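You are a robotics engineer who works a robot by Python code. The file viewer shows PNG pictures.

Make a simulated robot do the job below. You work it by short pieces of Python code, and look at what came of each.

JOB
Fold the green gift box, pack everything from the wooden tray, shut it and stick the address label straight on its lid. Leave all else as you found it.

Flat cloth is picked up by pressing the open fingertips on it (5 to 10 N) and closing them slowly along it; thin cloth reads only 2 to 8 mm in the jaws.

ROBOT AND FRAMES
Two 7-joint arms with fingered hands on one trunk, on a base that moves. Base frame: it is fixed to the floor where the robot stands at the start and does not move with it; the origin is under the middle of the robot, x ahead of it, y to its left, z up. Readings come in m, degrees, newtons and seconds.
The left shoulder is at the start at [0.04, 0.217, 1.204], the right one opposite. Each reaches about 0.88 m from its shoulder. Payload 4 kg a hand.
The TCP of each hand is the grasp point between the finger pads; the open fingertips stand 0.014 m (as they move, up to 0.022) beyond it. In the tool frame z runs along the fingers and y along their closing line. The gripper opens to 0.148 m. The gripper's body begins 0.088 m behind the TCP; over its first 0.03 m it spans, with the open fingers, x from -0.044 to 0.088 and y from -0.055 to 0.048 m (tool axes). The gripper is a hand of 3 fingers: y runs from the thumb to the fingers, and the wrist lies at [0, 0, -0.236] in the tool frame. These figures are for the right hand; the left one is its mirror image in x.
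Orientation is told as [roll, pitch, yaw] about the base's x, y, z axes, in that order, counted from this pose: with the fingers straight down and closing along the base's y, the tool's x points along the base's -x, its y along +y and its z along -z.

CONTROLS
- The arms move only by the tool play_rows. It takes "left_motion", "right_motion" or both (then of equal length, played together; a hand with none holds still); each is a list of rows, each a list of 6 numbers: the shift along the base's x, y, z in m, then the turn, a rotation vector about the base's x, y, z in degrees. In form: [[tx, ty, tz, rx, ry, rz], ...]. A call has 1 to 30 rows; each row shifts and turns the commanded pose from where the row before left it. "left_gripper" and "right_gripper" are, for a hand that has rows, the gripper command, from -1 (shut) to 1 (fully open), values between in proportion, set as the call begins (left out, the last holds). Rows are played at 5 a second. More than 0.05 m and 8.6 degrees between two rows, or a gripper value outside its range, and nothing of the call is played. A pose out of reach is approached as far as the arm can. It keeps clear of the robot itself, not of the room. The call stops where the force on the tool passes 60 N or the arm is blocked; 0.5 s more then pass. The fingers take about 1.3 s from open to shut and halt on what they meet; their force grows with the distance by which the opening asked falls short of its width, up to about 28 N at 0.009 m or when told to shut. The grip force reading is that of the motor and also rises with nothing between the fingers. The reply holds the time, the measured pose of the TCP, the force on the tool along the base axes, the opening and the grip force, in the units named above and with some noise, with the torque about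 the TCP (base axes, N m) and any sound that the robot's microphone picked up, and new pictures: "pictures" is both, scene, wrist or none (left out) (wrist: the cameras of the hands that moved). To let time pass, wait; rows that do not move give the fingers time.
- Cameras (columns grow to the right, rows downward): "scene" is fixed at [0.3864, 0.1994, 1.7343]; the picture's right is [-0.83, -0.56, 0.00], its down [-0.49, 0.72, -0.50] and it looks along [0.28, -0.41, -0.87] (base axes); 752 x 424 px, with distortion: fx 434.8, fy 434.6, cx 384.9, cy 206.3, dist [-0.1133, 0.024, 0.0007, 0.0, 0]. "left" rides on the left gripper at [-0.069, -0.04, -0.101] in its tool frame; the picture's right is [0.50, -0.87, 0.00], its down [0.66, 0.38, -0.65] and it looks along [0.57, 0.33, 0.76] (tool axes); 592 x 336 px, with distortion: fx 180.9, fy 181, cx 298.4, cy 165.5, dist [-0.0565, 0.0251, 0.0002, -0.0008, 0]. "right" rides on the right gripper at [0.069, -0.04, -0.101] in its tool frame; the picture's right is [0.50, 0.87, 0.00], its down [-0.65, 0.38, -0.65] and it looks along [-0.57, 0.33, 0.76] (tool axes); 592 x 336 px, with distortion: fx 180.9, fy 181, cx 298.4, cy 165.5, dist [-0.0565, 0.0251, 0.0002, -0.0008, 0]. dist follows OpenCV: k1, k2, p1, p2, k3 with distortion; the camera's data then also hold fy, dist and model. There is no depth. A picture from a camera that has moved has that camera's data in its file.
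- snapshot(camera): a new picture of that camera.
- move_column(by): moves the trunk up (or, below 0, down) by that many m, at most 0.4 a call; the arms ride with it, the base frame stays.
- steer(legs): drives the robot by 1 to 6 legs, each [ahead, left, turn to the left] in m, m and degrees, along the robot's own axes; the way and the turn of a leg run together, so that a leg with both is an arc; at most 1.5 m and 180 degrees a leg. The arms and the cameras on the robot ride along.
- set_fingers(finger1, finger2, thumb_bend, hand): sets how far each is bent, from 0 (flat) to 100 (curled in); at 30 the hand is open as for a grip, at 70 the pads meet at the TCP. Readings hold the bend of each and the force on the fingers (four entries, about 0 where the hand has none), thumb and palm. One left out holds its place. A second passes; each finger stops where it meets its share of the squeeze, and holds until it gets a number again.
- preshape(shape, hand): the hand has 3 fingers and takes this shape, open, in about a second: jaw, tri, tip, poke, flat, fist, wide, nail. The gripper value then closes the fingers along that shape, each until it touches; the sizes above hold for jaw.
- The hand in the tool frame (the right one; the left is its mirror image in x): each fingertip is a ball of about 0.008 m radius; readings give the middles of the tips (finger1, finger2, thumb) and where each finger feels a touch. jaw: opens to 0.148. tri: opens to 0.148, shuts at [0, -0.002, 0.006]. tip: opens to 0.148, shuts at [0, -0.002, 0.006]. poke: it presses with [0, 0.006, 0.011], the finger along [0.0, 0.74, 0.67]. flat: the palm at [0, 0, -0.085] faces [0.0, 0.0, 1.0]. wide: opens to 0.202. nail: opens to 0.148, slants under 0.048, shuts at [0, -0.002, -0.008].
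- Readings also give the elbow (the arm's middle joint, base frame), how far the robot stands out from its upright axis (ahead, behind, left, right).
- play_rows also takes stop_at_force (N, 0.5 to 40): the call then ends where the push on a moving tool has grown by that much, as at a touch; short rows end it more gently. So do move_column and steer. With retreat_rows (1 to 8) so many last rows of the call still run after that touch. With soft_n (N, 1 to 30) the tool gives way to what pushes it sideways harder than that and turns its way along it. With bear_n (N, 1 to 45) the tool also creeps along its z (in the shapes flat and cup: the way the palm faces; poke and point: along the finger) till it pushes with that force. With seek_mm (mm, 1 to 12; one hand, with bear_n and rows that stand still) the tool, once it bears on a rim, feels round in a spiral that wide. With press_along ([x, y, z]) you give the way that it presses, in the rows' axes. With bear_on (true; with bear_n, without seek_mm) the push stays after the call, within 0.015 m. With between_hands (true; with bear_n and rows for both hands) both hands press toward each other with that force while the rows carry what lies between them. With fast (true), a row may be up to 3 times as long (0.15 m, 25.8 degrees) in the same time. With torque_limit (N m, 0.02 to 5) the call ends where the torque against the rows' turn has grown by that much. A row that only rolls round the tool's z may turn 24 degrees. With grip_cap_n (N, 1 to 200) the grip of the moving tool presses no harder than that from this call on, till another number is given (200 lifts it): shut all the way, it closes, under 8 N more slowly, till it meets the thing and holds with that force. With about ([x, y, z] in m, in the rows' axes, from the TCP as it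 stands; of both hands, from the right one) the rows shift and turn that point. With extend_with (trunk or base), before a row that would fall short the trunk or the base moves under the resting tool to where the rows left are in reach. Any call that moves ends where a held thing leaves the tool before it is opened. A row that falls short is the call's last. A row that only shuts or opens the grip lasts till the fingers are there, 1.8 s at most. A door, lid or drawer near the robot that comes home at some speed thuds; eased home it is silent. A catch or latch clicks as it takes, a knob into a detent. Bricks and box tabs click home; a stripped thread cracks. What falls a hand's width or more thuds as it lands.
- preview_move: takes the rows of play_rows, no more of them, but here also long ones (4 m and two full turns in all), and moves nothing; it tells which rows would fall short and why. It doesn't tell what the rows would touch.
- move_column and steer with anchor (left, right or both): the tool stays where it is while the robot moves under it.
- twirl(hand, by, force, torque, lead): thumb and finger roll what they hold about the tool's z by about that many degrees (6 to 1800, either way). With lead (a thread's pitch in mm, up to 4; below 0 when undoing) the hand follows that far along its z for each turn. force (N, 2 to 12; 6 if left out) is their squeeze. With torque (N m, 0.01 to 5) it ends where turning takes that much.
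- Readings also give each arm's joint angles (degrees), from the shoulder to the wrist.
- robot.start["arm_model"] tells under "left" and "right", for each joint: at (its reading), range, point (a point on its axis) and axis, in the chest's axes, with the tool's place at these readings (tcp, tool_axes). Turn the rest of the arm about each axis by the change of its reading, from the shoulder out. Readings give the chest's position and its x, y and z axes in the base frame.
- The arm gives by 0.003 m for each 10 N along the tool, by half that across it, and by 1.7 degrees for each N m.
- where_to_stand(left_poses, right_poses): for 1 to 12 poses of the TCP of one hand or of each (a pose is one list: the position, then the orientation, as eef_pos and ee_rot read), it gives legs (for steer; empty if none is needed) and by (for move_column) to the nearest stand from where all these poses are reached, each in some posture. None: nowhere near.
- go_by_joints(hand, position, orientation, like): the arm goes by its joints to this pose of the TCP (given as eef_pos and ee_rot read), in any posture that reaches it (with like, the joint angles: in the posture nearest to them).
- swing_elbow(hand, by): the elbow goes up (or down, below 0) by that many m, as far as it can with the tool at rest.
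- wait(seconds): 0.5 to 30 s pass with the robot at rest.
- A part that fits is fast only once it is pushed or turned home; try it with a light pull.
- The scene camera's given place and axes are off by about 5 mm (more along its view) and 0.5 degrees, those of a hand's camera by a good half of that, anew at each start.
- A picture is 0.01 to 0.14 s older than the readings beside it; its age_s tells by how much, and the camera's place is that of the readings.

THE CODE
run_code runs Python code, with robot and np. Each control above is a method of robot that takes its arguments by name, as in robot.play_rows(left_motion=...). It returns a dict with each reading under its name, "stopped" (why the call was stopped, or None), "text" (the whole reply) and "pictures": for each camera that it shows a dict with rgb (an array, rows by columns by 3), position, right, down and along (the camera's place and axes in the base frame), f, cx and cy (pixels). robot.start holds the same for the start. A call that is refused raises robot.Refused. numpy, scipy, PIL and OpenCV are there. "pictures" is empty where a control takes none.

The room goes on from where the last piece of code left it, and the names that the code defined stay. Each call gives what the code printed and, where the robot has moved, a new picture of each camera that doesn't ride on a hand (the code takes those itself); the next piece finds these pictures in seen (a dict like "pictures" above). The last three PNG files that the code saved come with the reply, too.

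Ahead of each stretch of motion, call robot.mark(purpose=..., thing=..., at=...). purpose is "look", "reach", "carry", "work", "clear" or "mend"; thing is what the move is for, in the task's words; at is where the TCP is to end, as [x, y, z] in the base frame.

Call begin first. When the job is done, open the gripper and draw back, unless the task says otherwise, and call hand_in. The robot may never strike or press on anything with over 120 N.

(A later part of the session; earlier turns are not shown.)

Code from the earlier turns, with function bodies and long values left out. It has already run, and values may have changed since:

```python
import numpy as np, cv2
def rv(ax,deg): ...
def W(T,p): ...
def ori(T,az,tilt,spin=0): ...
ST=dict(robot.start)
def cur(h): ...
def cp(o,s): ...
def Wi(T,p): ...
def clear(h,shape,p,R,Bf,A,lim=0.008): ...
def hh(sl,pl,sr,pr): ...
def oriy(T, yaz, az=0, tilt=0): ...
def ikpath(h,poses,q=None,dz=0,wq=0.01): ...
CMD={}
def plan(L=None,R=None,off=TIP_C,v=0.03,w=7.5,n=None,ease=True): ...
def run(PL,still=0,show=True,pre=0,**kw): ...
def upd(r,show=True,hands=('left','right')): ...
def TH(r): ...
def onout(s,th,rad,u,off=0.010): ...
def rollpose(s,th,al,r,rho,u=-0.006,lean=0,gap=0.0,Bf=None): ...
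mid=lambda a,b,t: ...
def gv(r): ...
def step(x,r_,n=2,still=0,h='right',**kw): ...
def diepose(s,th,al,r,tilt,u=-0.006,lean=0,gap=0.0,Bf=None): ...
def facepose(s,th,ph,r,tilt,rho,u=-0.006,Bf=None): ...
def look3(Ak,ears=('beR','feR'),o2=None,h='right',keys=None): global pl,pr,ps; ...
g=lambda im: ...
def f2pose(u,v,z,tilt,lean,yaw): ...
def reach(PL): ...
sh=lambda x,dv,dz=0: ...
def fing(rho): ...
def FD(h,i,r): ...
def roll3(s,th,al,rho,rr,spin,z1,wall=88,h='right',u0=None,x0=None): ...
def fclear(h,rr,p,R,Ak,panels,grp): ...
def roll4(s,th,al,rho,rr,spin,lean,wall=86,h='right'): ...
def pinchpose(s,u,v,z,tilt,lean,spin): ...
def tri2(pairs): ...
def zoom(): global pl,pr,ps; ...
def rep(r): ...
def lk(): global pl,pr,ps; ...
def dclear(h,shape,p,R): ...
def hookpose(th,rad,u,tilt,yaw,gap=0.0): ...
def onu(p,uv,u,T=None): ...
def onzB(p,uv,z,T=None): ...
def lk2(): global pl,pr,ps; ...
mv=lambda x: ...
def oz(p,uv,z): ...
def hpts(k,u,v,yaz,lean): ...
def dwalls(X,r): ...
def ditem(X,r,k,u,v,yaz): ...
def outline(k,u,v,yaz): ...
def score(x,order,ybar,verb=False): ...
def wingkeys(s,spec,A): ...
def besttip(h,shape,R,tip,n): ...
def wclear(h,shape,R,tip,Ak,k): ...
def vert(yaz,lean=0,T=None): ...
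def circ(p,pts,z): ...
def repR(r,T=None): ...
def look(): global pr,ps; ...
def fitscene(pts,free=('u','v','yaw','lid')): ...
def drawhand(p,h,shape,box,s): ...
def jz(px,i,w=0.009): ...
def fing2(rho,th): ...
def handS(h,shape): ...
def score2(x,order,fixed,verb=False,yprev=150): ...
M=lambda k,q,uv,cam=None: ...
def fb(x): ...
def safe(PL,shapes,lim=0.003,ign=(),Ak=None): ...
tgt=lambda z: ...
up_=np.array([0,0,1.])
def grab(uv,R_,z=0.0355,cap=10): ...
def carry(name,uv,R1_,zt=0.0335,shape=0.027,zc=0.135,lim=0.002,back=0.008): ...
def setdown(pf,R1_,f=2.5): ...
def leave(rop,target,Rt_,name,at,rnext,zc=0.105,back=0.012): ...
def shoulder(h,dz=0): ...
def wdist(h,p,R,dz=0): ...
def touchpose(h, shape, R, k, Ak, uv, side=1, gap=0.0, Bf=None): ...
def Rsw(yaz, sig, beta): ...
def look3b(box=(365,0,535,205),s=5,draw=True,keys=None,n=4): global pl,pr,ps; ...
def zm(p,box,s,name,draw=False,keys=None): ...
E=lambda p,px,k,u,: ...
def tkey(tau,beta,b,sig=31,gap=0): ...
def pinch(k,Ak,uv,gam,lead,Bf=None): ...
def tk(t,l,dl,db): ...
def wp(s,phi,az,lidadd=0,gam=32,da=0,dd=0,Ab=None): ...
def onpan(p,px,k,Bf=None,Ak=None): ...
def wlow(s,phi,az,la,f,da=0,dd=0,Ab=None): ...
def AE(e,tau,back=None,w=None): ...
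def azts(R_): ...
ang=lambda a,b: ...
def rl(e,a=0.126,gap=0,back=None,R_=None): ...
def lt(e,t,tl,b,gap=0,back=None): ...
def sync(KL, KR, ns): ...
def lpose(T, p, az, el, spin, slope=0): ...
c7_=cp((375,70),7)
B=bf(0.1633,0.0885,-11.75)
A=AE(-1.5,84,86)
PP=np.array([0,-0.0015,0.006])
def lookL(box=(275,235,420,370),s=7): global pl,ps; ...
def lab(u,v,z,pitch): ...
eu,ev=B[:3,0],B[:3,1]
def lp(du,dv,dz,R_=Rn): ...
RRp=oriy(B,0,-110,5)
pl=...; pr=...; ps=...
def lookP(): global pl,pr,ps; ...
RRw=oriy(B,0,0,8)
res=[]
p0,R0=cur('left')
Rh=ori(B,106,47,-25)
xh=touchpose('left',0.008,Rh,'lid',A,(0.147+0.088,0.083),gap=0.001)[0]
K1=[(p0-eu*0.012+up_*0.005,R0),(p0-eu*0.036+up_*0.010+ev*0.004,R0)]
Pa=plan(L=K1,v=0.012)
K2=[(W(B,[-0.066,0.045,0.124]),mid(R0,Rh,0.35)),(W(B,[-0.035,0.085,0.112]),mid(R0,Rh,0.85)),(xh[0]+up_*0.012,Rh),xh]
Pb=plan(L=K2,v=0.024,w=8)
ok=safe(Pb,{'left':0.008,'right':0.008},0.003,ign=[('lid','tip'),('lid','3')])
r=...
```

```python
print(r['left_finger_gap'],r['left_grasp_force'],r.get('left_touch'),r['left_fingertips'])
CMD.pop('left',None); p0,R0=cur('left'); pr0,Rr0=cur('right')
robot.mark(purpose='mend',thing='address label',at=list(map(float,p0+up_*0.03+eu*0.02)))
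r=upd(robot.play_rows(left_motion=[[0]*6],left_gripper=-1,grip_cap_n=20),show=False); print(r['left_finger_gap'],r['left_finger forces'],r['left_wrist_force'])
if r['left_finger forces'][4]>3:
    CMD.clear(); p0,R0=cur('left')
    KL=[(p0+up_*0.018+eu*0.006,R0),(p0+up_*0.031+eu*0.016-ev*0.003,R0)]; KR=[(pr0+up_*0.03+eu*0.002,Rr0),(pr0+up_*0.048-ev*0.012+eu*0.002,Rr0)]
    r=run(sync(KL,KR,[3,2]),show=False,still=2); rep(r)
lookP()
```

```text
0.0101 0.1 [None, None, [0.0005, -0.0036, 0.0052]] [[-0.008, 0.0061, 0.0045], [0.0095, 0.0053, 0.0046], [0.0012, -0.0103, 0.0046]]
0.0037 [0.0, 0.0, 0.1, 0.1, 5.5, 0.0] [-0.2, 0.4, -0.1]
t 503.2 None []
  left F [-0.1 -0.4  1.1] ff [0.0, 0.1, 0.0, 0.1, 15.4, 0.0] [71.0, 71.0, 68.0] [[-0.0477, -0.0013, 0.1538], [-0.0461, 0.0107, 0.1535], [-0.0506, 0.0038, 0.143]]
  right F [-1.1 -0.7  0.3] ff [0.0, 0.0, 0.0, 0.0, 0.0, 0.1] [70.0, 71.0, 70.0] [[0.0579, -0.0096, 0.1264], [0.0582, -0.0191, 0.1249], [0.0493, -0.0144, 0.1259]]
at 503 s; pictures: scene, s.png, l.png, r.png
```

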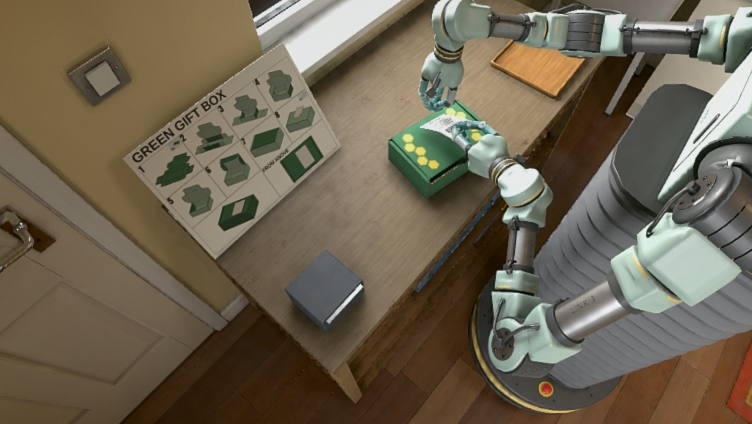

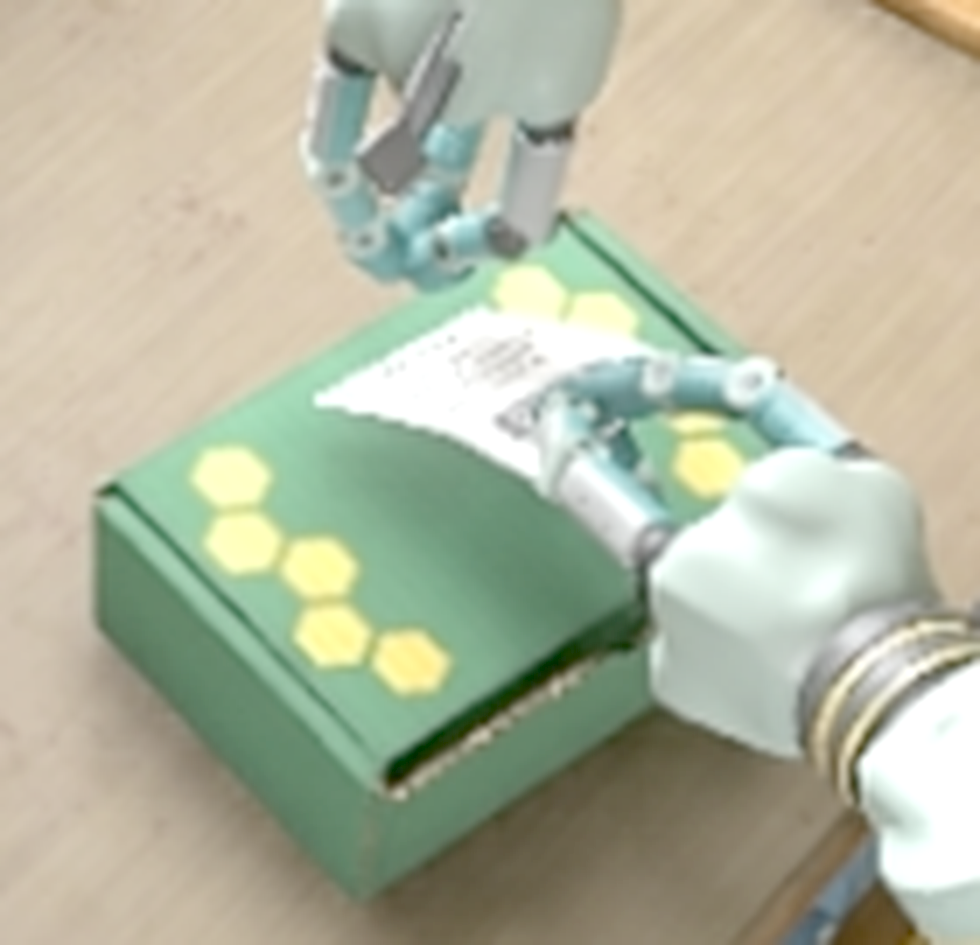

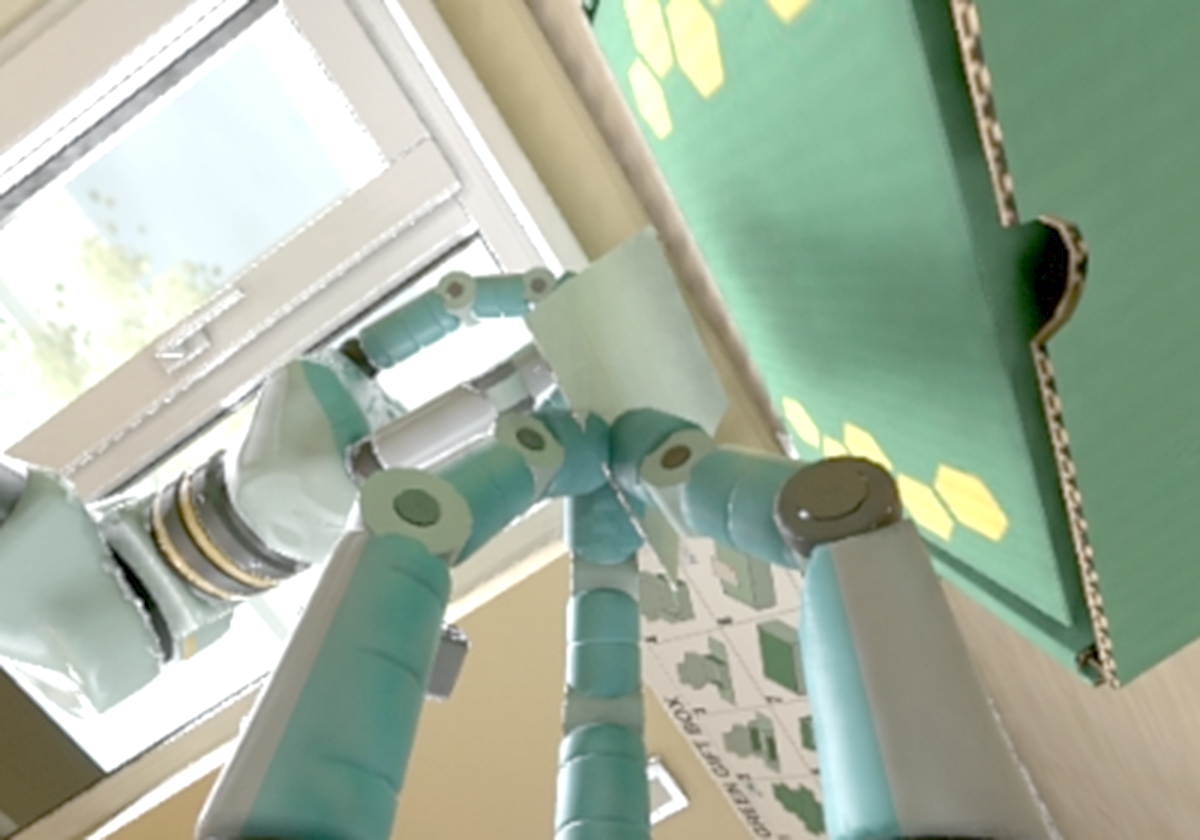

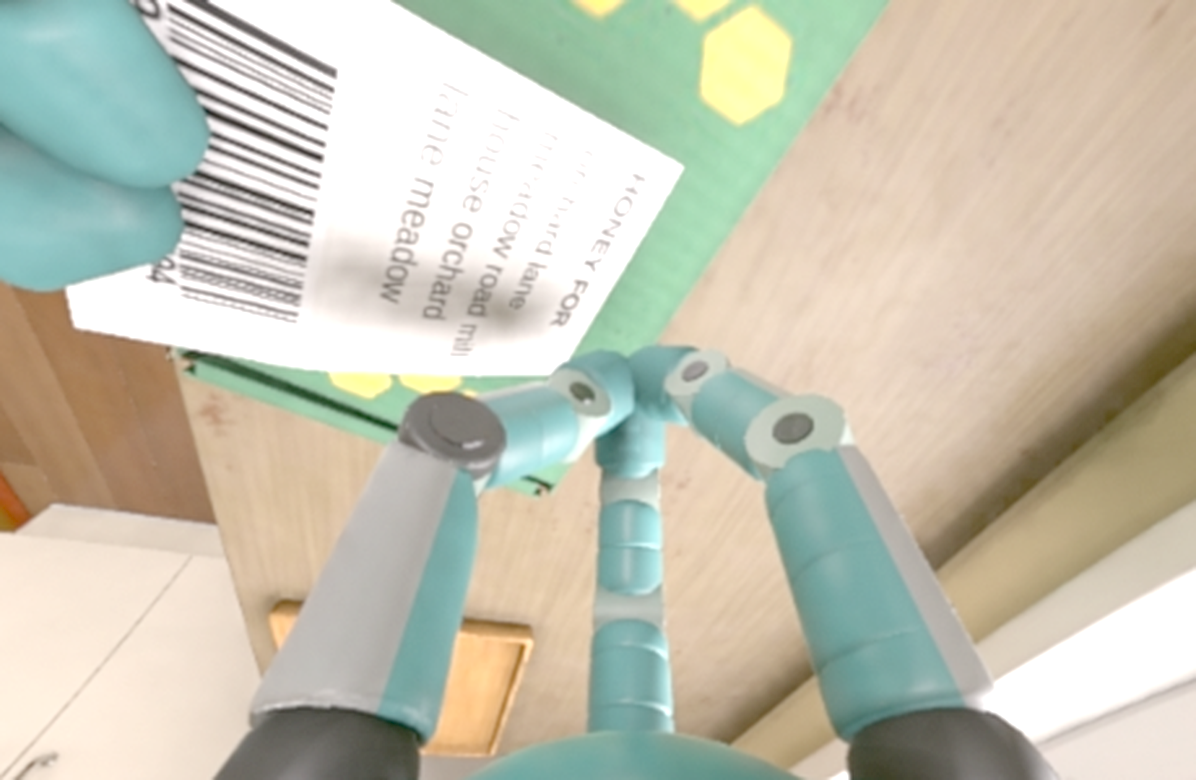

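```python
cl=cp((100,0),3); cr=cp((60,0),2.6); LB={}
print('lid back (right cam)',[onzB(pr,cr(*q),0.073).round(4) for q in [(885,8),(775,172),(665,335),(556,484)]])
print('lid front (left cam)',[onzB(pl,cl(*q),0.069).round(4) for q in [(912,10),(990,310),(1070,625)]])
old=np.array([onzB(ps,c7_(*q),0.072) for q in [(222,467),(234,532),(311,556),(325,624),(404,651),(517,284)]]); new=np.array([onzB(ps,c7_(*q),0.072) for q in [(231,477),(242,542),(319,567),(333,635),(412,662),(529,294)]]); print((new-old).round(4))
for nm,prs in (('farR',[(pl,cl(654,226)),(pr,cr(560,375))]),('farL',[(pl,cl(728,412)),(pr,cr(684,167))]),('nearR',[(pl,cl(527,318)),(pr,cr(73,327))])):
    X,e=tri2(prs); LB[nm]=Wi(B,X); print(nm,LB[nm].round(4),e)
print('far edge angle',np.degrees(np.arctan2(-(LB['farL']-LB['farR'])[0],(LB['farL']-LB['farR'])[1])),'side angle',np.degrees(np.arctan2((LB['farR']-LB['nearR'])[1],(LB['farR']-LB['nearR'])[0])), Wi(B,cur('left')[0]+cur('left')[1]@PP))
print('far edge pts',[onzB(pr,cr(*q),LB['farL'][2]).round(4) for q in [(684,167),(625,268),(572,356)]])
```

```text
lid back (right cam) [array([0.0763, 0.1024, 0.073 ]), array([0.0764, 0.056 , 0.073 ]), array([ 0.0764, -0.0095,  0.073 ]), array([ 0.0728, -0.1   ,  0.073 ])]
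lid front (left cam) [array([-0.0718, -0.0419,  0.069 ]), array([-0.0712,  0.0113,  0.069 ]), array([-0.0709,  0.1041,  0.069 ])]
[[-0.0053  0.0003 -0.    ]
 [-0.005   0.0006 -0.    ]
 [-0.0053  0.0008  0.    ]
 [-0.0051  0.0008  0.    ]
 [-0.005   0.0008  0.    ]
 [-0.0062 -0.0002  0.    ]]
farR [ 0.0436 -0.032   0.0938] [0.9, 0.9]
farL [0.0426 0.0446 0.1013] [1.6, 1.6]
nearR [-0.056  -0.0349  0.1484] [1.1, 1.1]
far edge angle 0.7163738240887806 side angle 1.6693805294187993 [-0.04653565  0.00348104  0.1498002 ]
far edge pts [array([0.0433, 0.0431, 0.1013]), array([0.0431, 0.0126, 0.1013]), array([ 0.0424, -0.0205,  0.1013])]
at 503 s; pictures: none, as the robot has not moved
```

```python
CMD.clear(); p0,R0=cur('left'); pr0,Rr0=cur('right'); Rn=rv(up_,-1.25)@R0
def lq(u,v,z,R_=Rn): return W(B,[u,v,z])-R_@PP,R_
KL=[lq(-0.0355,0.0003,0.138),lq(-0.034,0.0003,0.124),lq(-0.0362,0.0003,0.1105)]
KR=[(W(B,[0.056,-0.012,0.131]),RRp),(W(B,[0.051,-0.006,0.121]),RRp),(W(B,[0.047,-0.001,0.106]),RRp)]
Pa=sync(KL,KR,[3,2,3]); Bo=B.copy()
Bn=B.copy(); Bn[:3,3]=W(B,[-0.0055,0.0004,0]); Bn[:3,:3]=rv(up_,-0.4)@B[:3,:3]; B=Bn; eu,ev=B[:3,0],B[:3,1]
print(clear('left',0.009,*KL[-1],B,A,0.012),hh(0.009,KL[-1],0.008,KR[-1]))
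if safe(Pa,{'left':0.009,'right':0.008},0.002):
    robot.mark(purpose='carry',thing='address label',at=list(map(float,KL[-1][0])))
    r=run(Pa,show=False); rep(r); lookP()
```

```text
[(4, 'front', 'th2'), (10, 'front', 'th1')] (32, 'f2tip', 'th2')
t 505.2 None []
  left F [-0.1 -0.7 -0.6] ff [0.0, 0.0, 0.0, 0.1, 15.5, 0.0] [71.0, 71.0, 68.0] [[-0.0328, -0.0049, 0.1146], [-0.0312, 0.0055, 0.1142], [-0.0355, 0.0002, 0.1038]]
  right F [ 0.3 -0.2  0. ] ff [0.0, 0.0, 0.1, 0.1, 0.0, 0.0] [70.0, 71.0, 70.0] [[0.0568, 0.0042, 0.1017], [0.0571, -0.0053, 0.1002], [0.0482, -0.0007, 0.1012]]
at 505 s; pictures: scene, s.png, l.png, r.png
```

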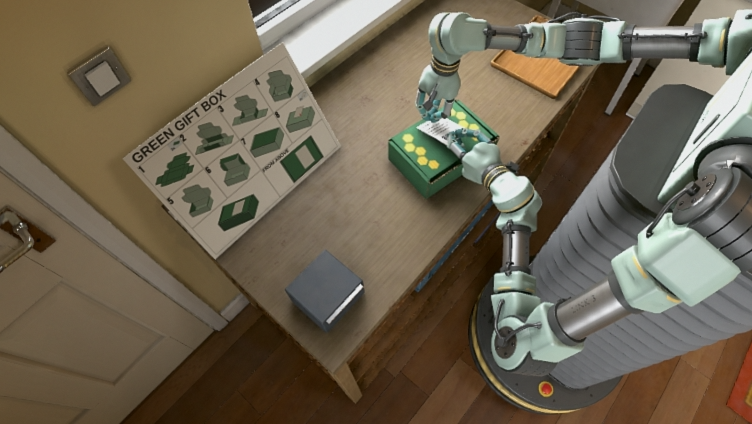

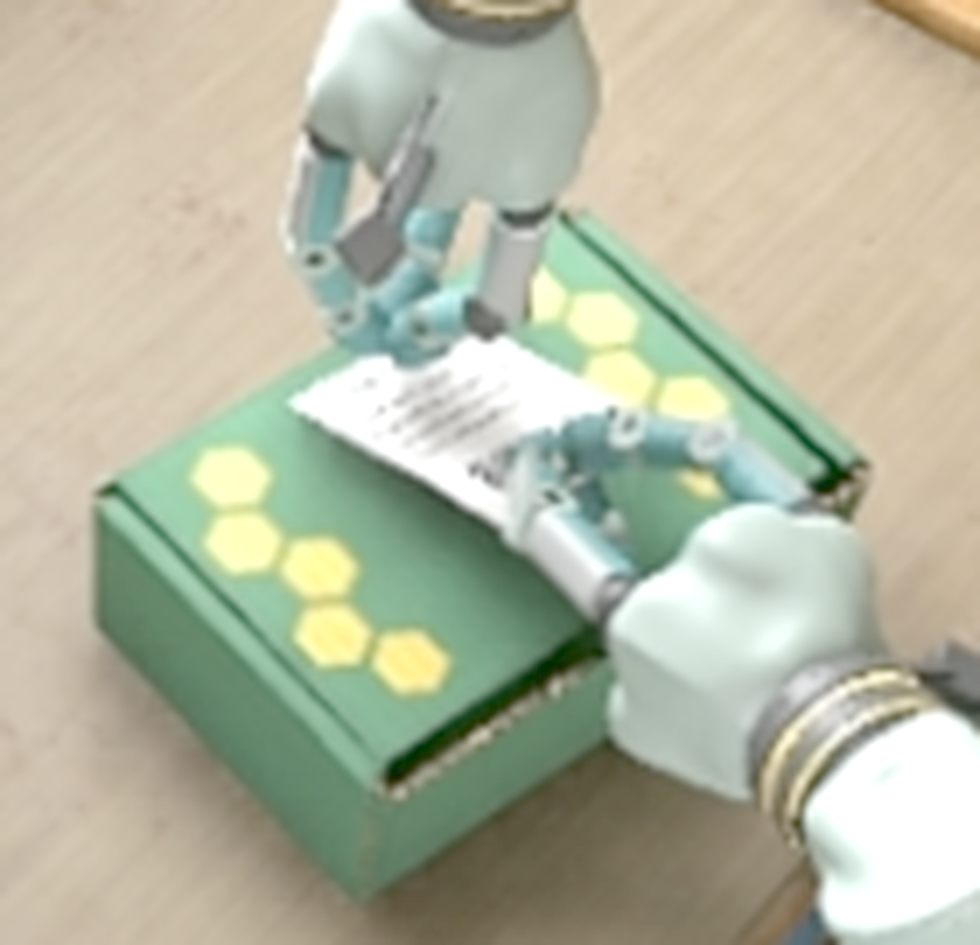

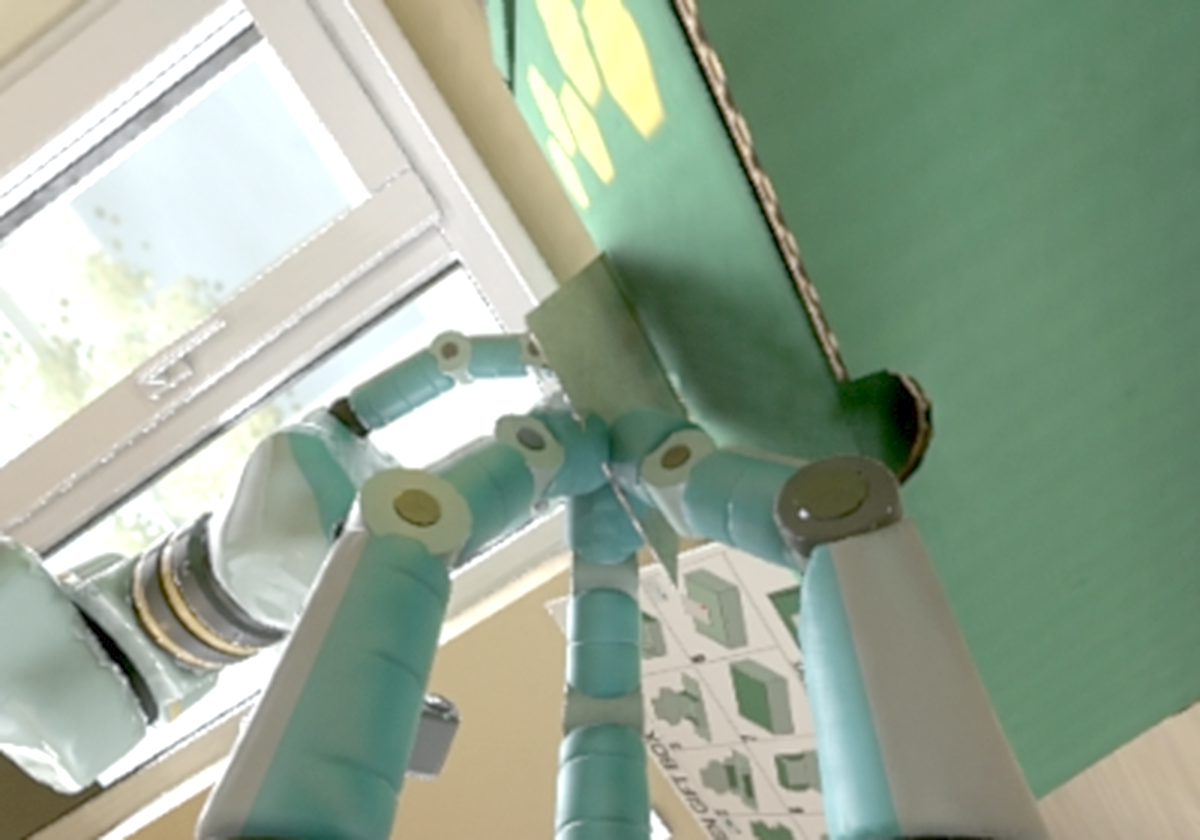

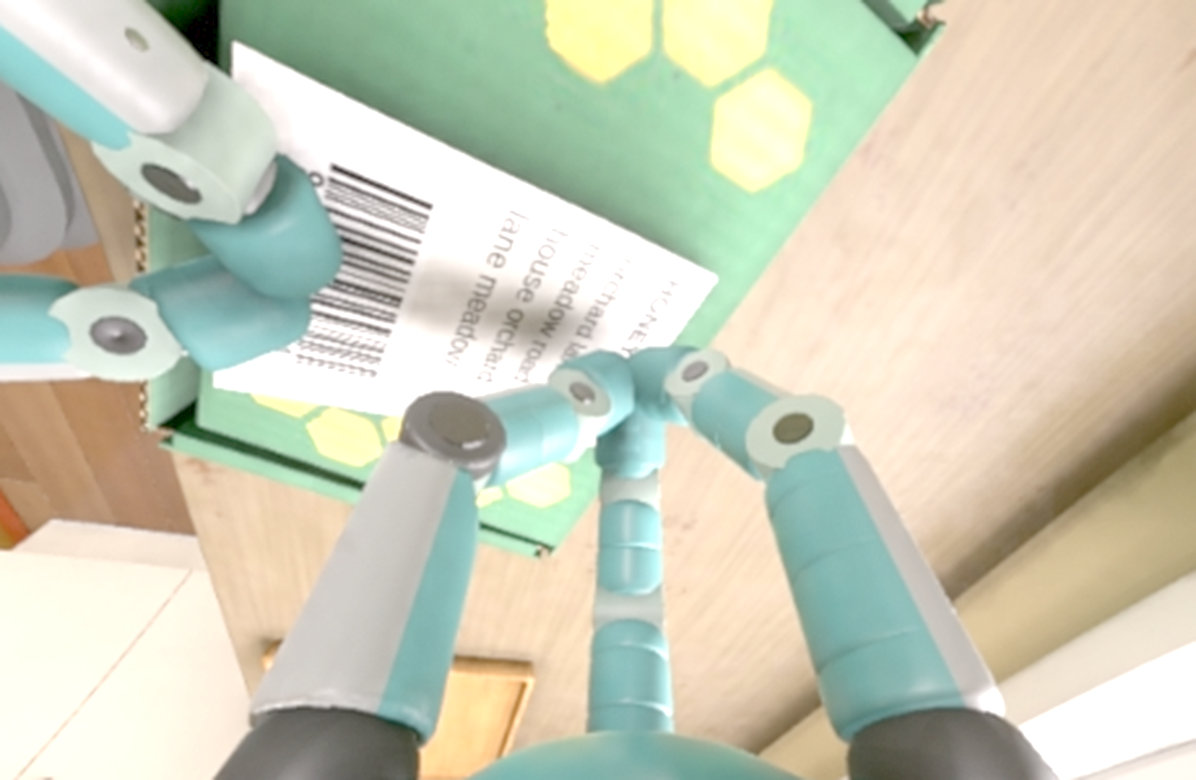

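```python
print('farL',onzB(pr,cr(718,278),0.0735).round(4),onzB(pr,cr(668,343),0.0735).round(4),'lid back',[onzB(pr,cr(*q),0.073).round(4) for q in [(912,68),(800,222),(712,342),(560,541)]])
for nm,prs in (('nearL',[(pl,cl(677,585)),(pr,cr(235,41))]),('nearR',[(pl,cl(527,318)),(pr,cr(214,388))])):
    X,e=tri2(prs); LB[nm]=Wi(B,X); print(nm,LB[nm].round(4),e)
print('near edge angle',np.degrees(np.arctan2(-(LB['nearL']-LB['nearR'])[0],(LB['nearL']-LB['nearR'])[1])))
print(onzB(ps,c7_(288,404),0.0735).round(4),[onzB(pr,cr(*q),0.071).round(4) for q in [(760,130),(538,481)]])
```

```text
farL [0.0696 0.0364 0.0735] [0.0681 0.0106 0.0735] lid back [array([0.0808, 0.1035, 0.073 ]), array([0.0811, 0.0616, 0.073 ]), array([0.0812, 0.0178, 0.073 ]), array([ 0.0792, -0.095 ,  0.073 ])]
nearL [-0.0404  0.0361  0.1111] [0.0, 0.0]
nearR [-0.0405 -0.0385  0.1084] [1.9, 1.9]
near edge angle -0.04428005222780125
[0.0661 0.0362 0.0735] [array([0.0565, 0.0738, 0.071 ]), array([ 0.056 , -0.0673,  0.071 ])]
at 505 s; pictures: none, as the robot has not moved
```

```python
CMD.clear(); p0,R0=cur('left'); pr0,Rr0=cur('right')
KL=[(p0+eu*0.003,R0)]; KR=[(pr0+eu*0.002-up_*0.019,Rr0)]
robot.mark(purpose='work',thing='address label',at=list(map(float,KR[0][0])))
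r=run(plan(L=KL,R=KR,v=0.006),show=False); rep(r)
r=upd(robot.play_rows(right_motion=[[0]*6]*5,bear_n=9,press_along=[0,0,-1]),show=False); rep(r)
robot.mark(purpose='clear',thing='address label',at=list(map(float,p0-eu*0.036+up_*0.006)))
r=upd(robot.set_fingers(finger1=50,finger2=50,hand='left'),show=False); rep(r); print(r.get('left_touch'),r['left_finger_gap'],r['left_grasp_force'])
lookP()
```

```text
t 506.9 None []
  left F [ 0.8  1.1 -0.6] ff [0.0, 0.0, 0.0, 0.0, 15.7, 0.0] [71.0, 71.0, 68.0] [[-0.0297, -0.005, 0.1159], [-0.0273, 0.0061, 0.1153], [-0.0312, 0.0006, 0.1056]]
  right F [-0.3 -0.2  2.6] ff [0.0, 0.0, 0.0, 0.0, 0.0, 0.0] [70.0, 70.0, 70.0] [[0.0589, 0.0061, 0.0816], [0.06, -0.0045, 0.0823], [0.0507, 0.0013, 0.0823]]
t 508.1 None []
  left F [ 3.2 -0.1 -1.7] ff [0.1, 0.1, 0.0, 0.0, 16.4, 0.1] [71.0, 71.0, 68.0] [[-0.0291, -0.004, 0.1157], [-0.0272, 0.006, 0.1151], [-0.0311, 0.0005, 0.1054]]
  right F [-1.8 -0.6  8.2] ff [0.1, 0.0, 0.0, 0.0, 0.0, 0.1] [70.0, 71.0, 70.0] [[0.0608, 0.0052, 0.0803], [0.0619, -0.0054, 0.0809], [0.0539, 0.0004, 0.0812]]
t 509.6 None []
  left F [ 4.9 -1.1 -3.8] ff [0.0, 0.1, 0.0, 0.0, 2.7, 0.0] [56.0, 54.0, 74.0] [[-0.0287, -0.0308, 0.129], [-0.0148, 0.029, 0.128], [-0.0319, 0.0005, 0.1161]]
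  right F [-2.4 -0.8 11.3] ff [0.0, 0.0, 0.0, 0.0, 0.0, 0.0] [70.0, 71.0, 70.0] [[0.0592, 0.0061, 0.0812], [0.0602, -0.0045, 0.0818], [0.0517, 0.0012, 0.083]]
[None, None, [0.0012, 0.0074, 0.0004]] 0.0187 1.4
at 510 s; pictures: scene, s.png, l.png, r.png
```

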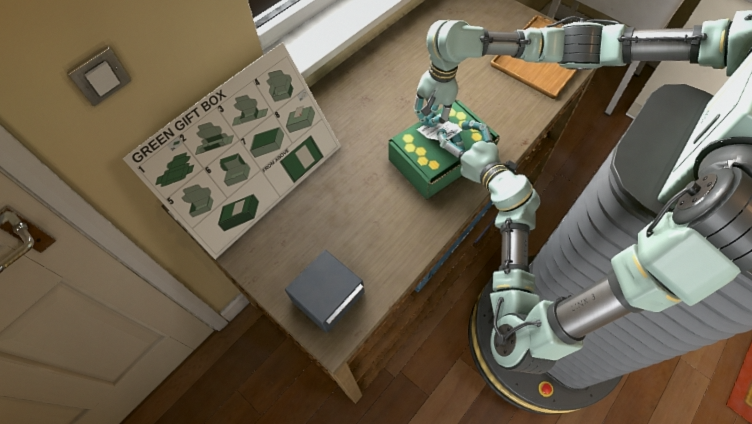

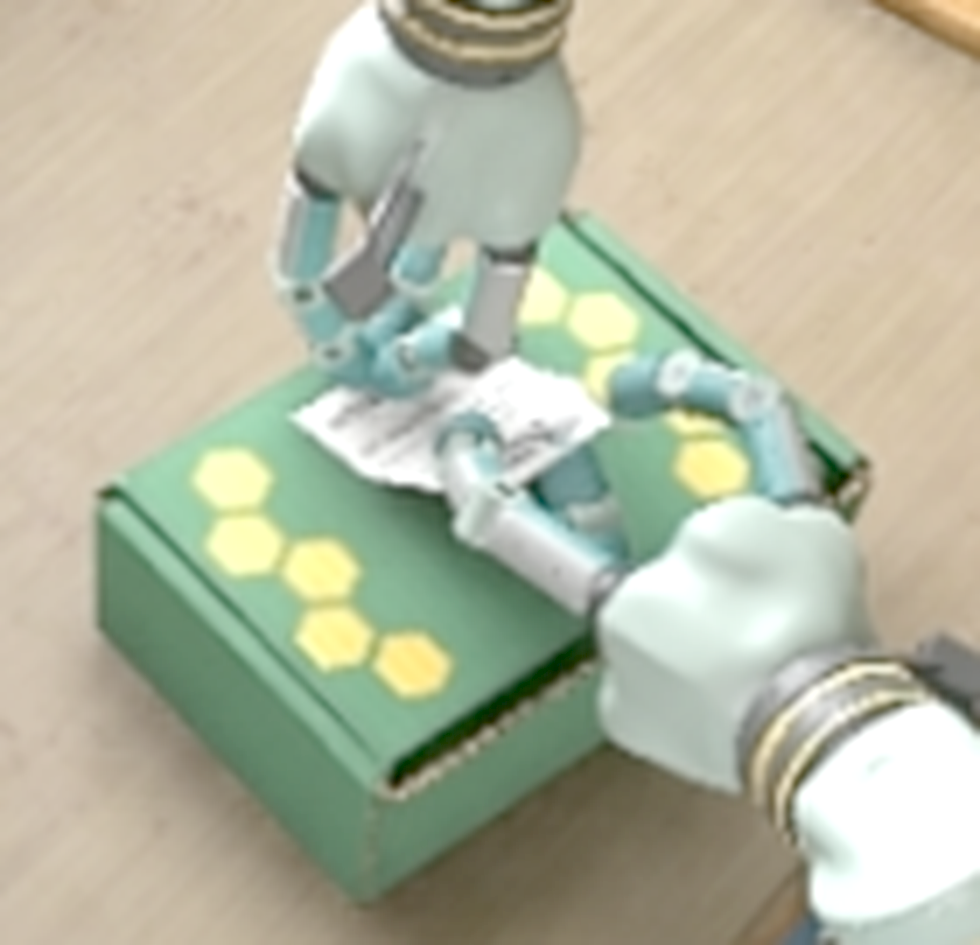

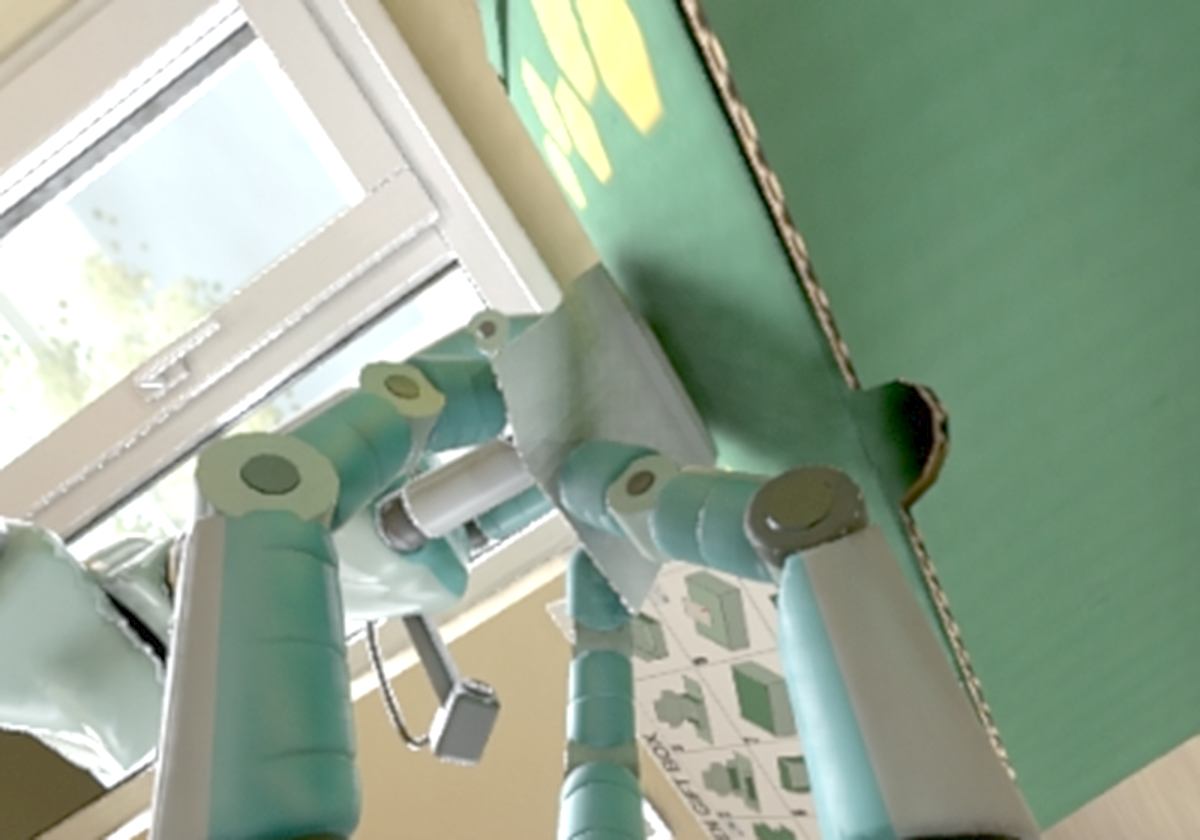

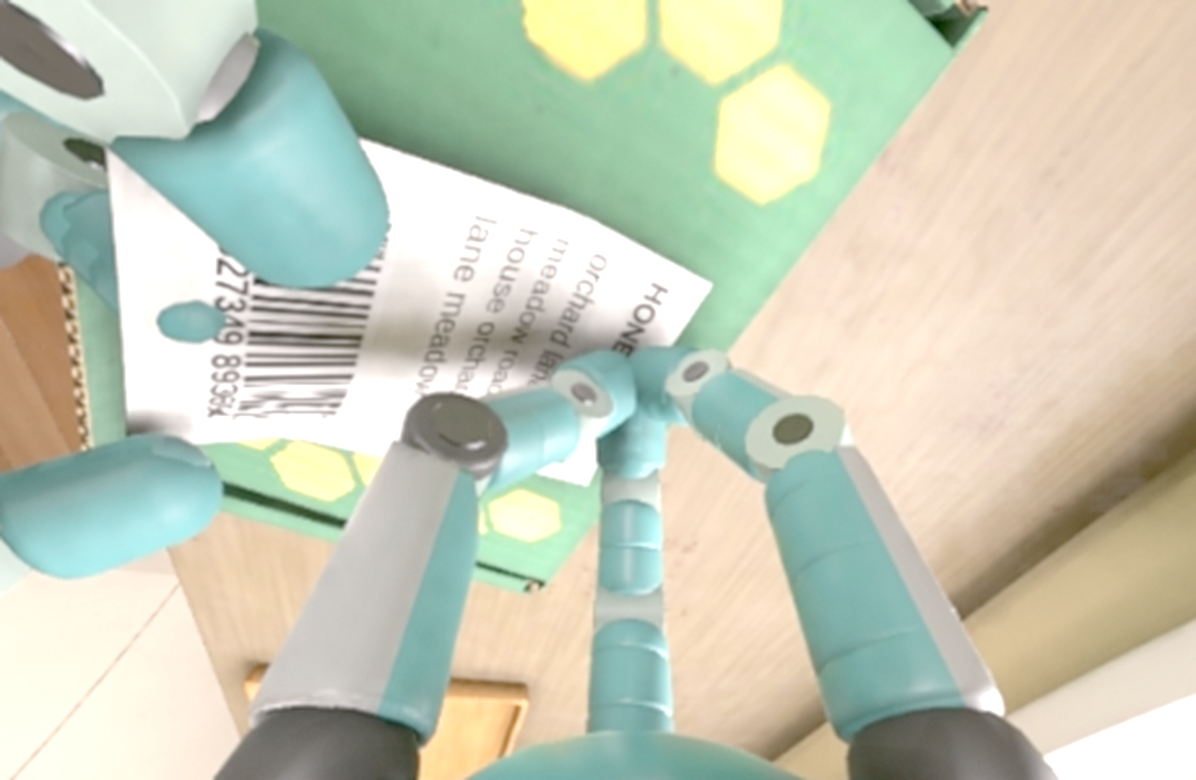

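```python
r=upd(robot.set_fingers(thumb_bend=68,hand='left'),show=False); rep(r); print(r.get('left_touch'),r['left_finger_gap'],r['left_grasp_force'],r['left_fingertips'])
lookP()
```

```text
t 511.1 None []
  left F [ 0.1  1.1 -0.7] ff [0.1, 0.1, 0.1, 0.1, 0.8, 0.0] [50.0, 50.0, 70.0] [[-0.0318, -0.0392, 0.1349], [-0.0147, 0.0366, 0.1326], [-0.0313, -0.0001, 0.1074]]
  right F [ 0.4 -0.5  8.7] ff [0.1, 0.1, 0.0, 0.1, 0.1, 0.1] [70.0, 71.0, 70.0] [[0.0593, 0.006, 0.0809], [0.0596, -0.0041, 0.0808], [0.0511, 0.0017, 0.082]]
[None, None, [0.0015, -0.0005, 0.0105]] 0.0326 1.1 [[-0.0387, 0.0227, 0.0061], [0.039, 0.022, 0.0058], [0.0, -0.0052, 0.0053]]
at 511 s; pictures: scene, s.png, l.png, r.png
```

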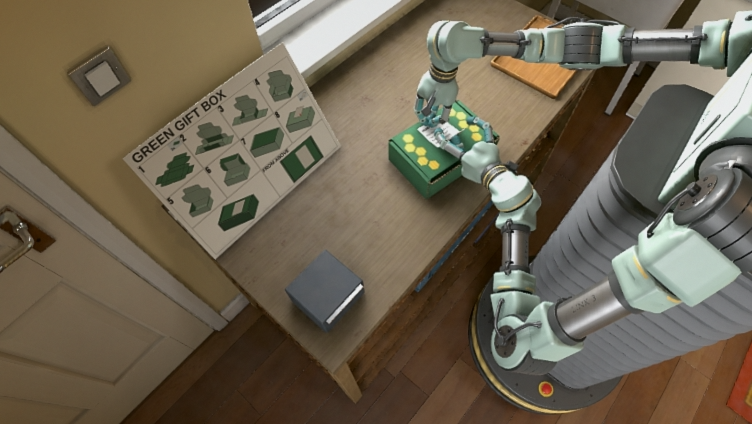

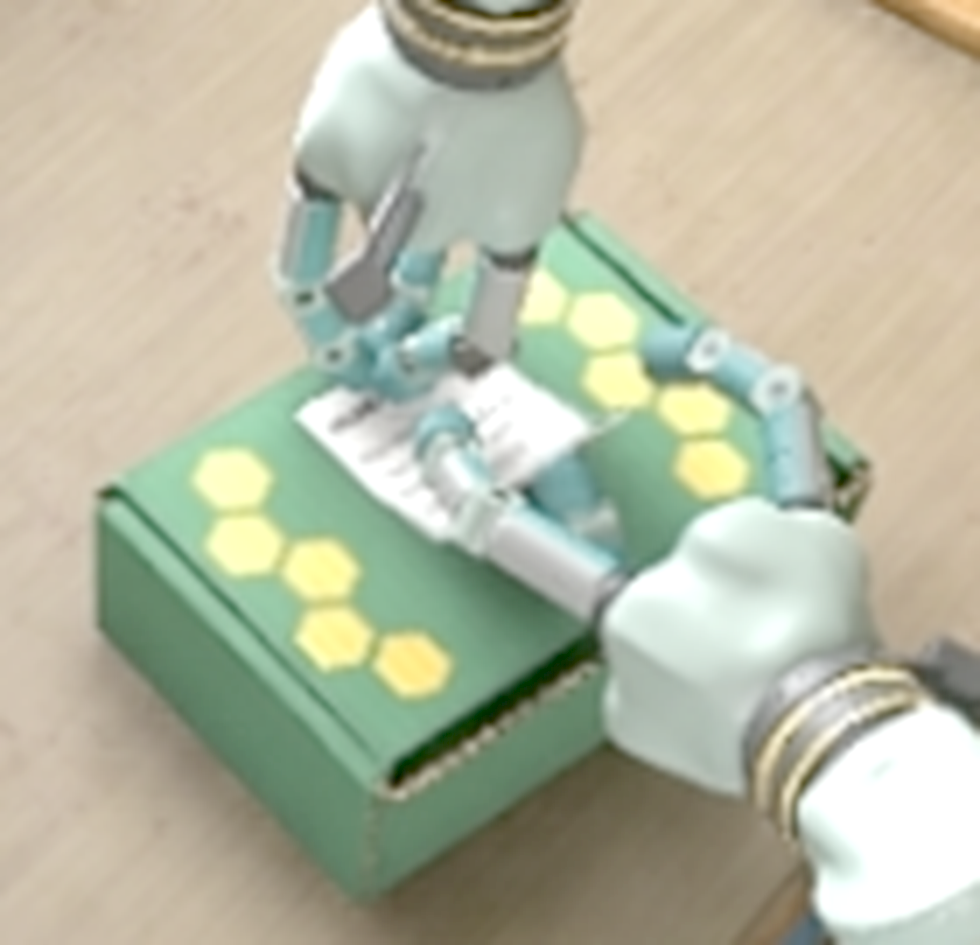

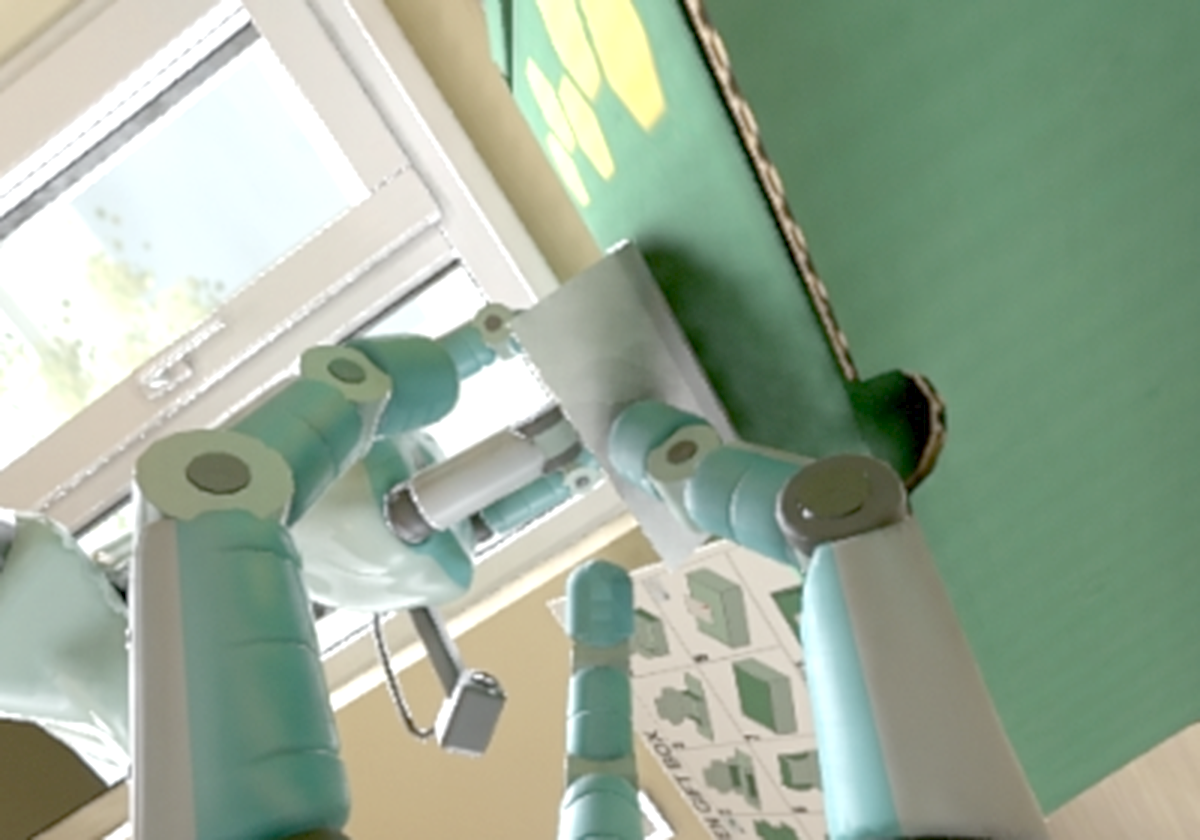

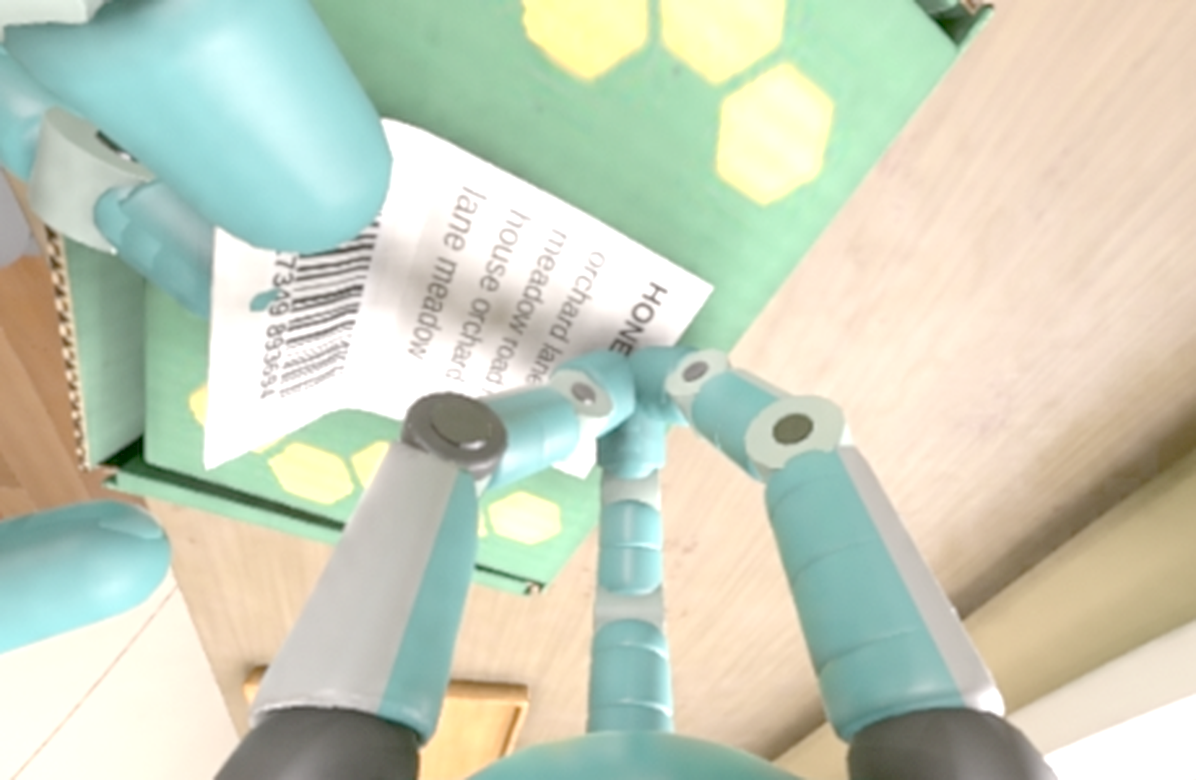

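```python
CMD.pop('left',None); p0,R0=cur('left'); THo=np.array(ST['left_fingertips'][2]); SH=[0.045,0.045,0.008]
print(azts(R0),Wi(B,p0+R0@THo))
Re=ori(B,170,20,0)
def lth(u,z,R_,v=0.0): return W(B,[u,v,z])-R_@THo,R_
K=[lth(-0.0325,0.103,mid(R0,Re,0.25)),lth(-0.035,0.096,mid(R0,Re,0.55)),lth(-0.039,0.087,Re)]
Pa=plan(L=K,off=THo,v=0.01,w=5)
for x in Pa['left'][::2]+[lth(-0.06,0.089,Re)]: print(Wi(B,x[0]+x[1]@THo).round(3),clear('left',SH,*x,B,A,0.012)[:2],hh(SH,x,0.008,cur('right')))
print(reach(Pa),ikpath('left',Pa['left'][::3]))
```

```text
(167, 74, -1) [-0.03134314 -0.00013373  0.10743133]
[-0.032 -0.     0.107] [(7, 'front', 'th2')] (31, 'f2tip', 'th1')
[-0.032 -0.     0.103] [] (28, 'f2tip', 'th2')
[-0.034  0.     0.099] [] (27, 'f2tip', 'th2')
[-0.035  0.     0.095] [] (27, 'f2tip', 'th2')
[-0.037  0.     0.091] [(11, 'lid', 'thtip')] (25, 'f22', 'cam')
[-0.039  0.     0.088] [(8, 'lid', 'thtip')] (23, 'f21', 'cam')
[-0.06  -0.     0.089] [(10, 'lid', 'thtip'), (10, 'tuck', 'thtip')] (35, 'f21', 'cam')
True [([14, 30, -51, 117, -5, -49, 64], 0.0, 0, [-0.08, 0.19, 0.19]), ([19, 27, -49, 121, 23, -73, 58], 0.0, 0, [-0.05, 0.18, 0.24]), ([26, 23, -47, 119, 44, -97, 62], 0.0, 0, [-0.02, 0.16, 0.28]), ([33, 18, -47, 112, 65, -117, 71], 0.0, 0, [0.02, 0.14, 0.31])]
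at 511 s; pictures: scene
```

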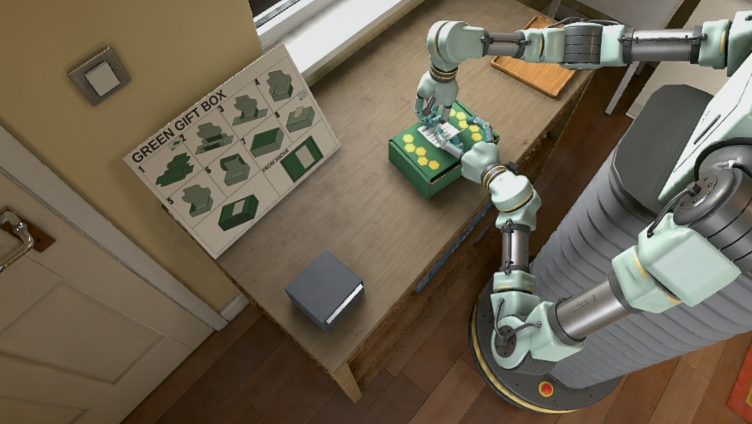

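```python
K=[lth(-0.035,0.103,mid(R0,Re,0.25)),lth(-0.0395,0.096,mid(R0,Re,0.55)),lth(-0.0435,0.0875,Re)]
Pa=plan(L=K,off=THo,v=0.01,w=5)
if safe(Pa,{'left':SH,'right':0.008},0.003):
    robot.mark(purpose='clear',thing='address label',at=list(map(float,lth(-0.065,0.092,Re)[0])))
    r=run(Pa,show=False); rep(r); print(r.get('left_touch'),r['left_fingertips']); lookP()
```

```text
t 514.4 None []
  left F [-0.1 -0.6  0.3] ff [0.0, 0.1, 0.0, 0.0, 0.1, 0.0] [50.0, 50.0, 69.0] [[-0.0227, -0.0424, 0.0956], [-0.0091, 0.0346, 0.0964], [-0.0455, 0.0013, 0.0837]]
  right F [-1.4  0.2  7.4] ff [0.0, 0.0, 0.0, 0.0, 0.0, 0.0] [70.0, 71.0, 70.0] [[0.0594, 0.006, 0.0808], [0.0597, -0.0042, 0.0807], [0.0512, 0.0016, 0.0819]]
None [[-0.0387, 0.0227, 0.0061], [0.0395, 0.0227, 0.0054], [0.0003, -0.0098, 0.0068]]
at 514 s; pictures: scene, s.png, l.png, r.png
```

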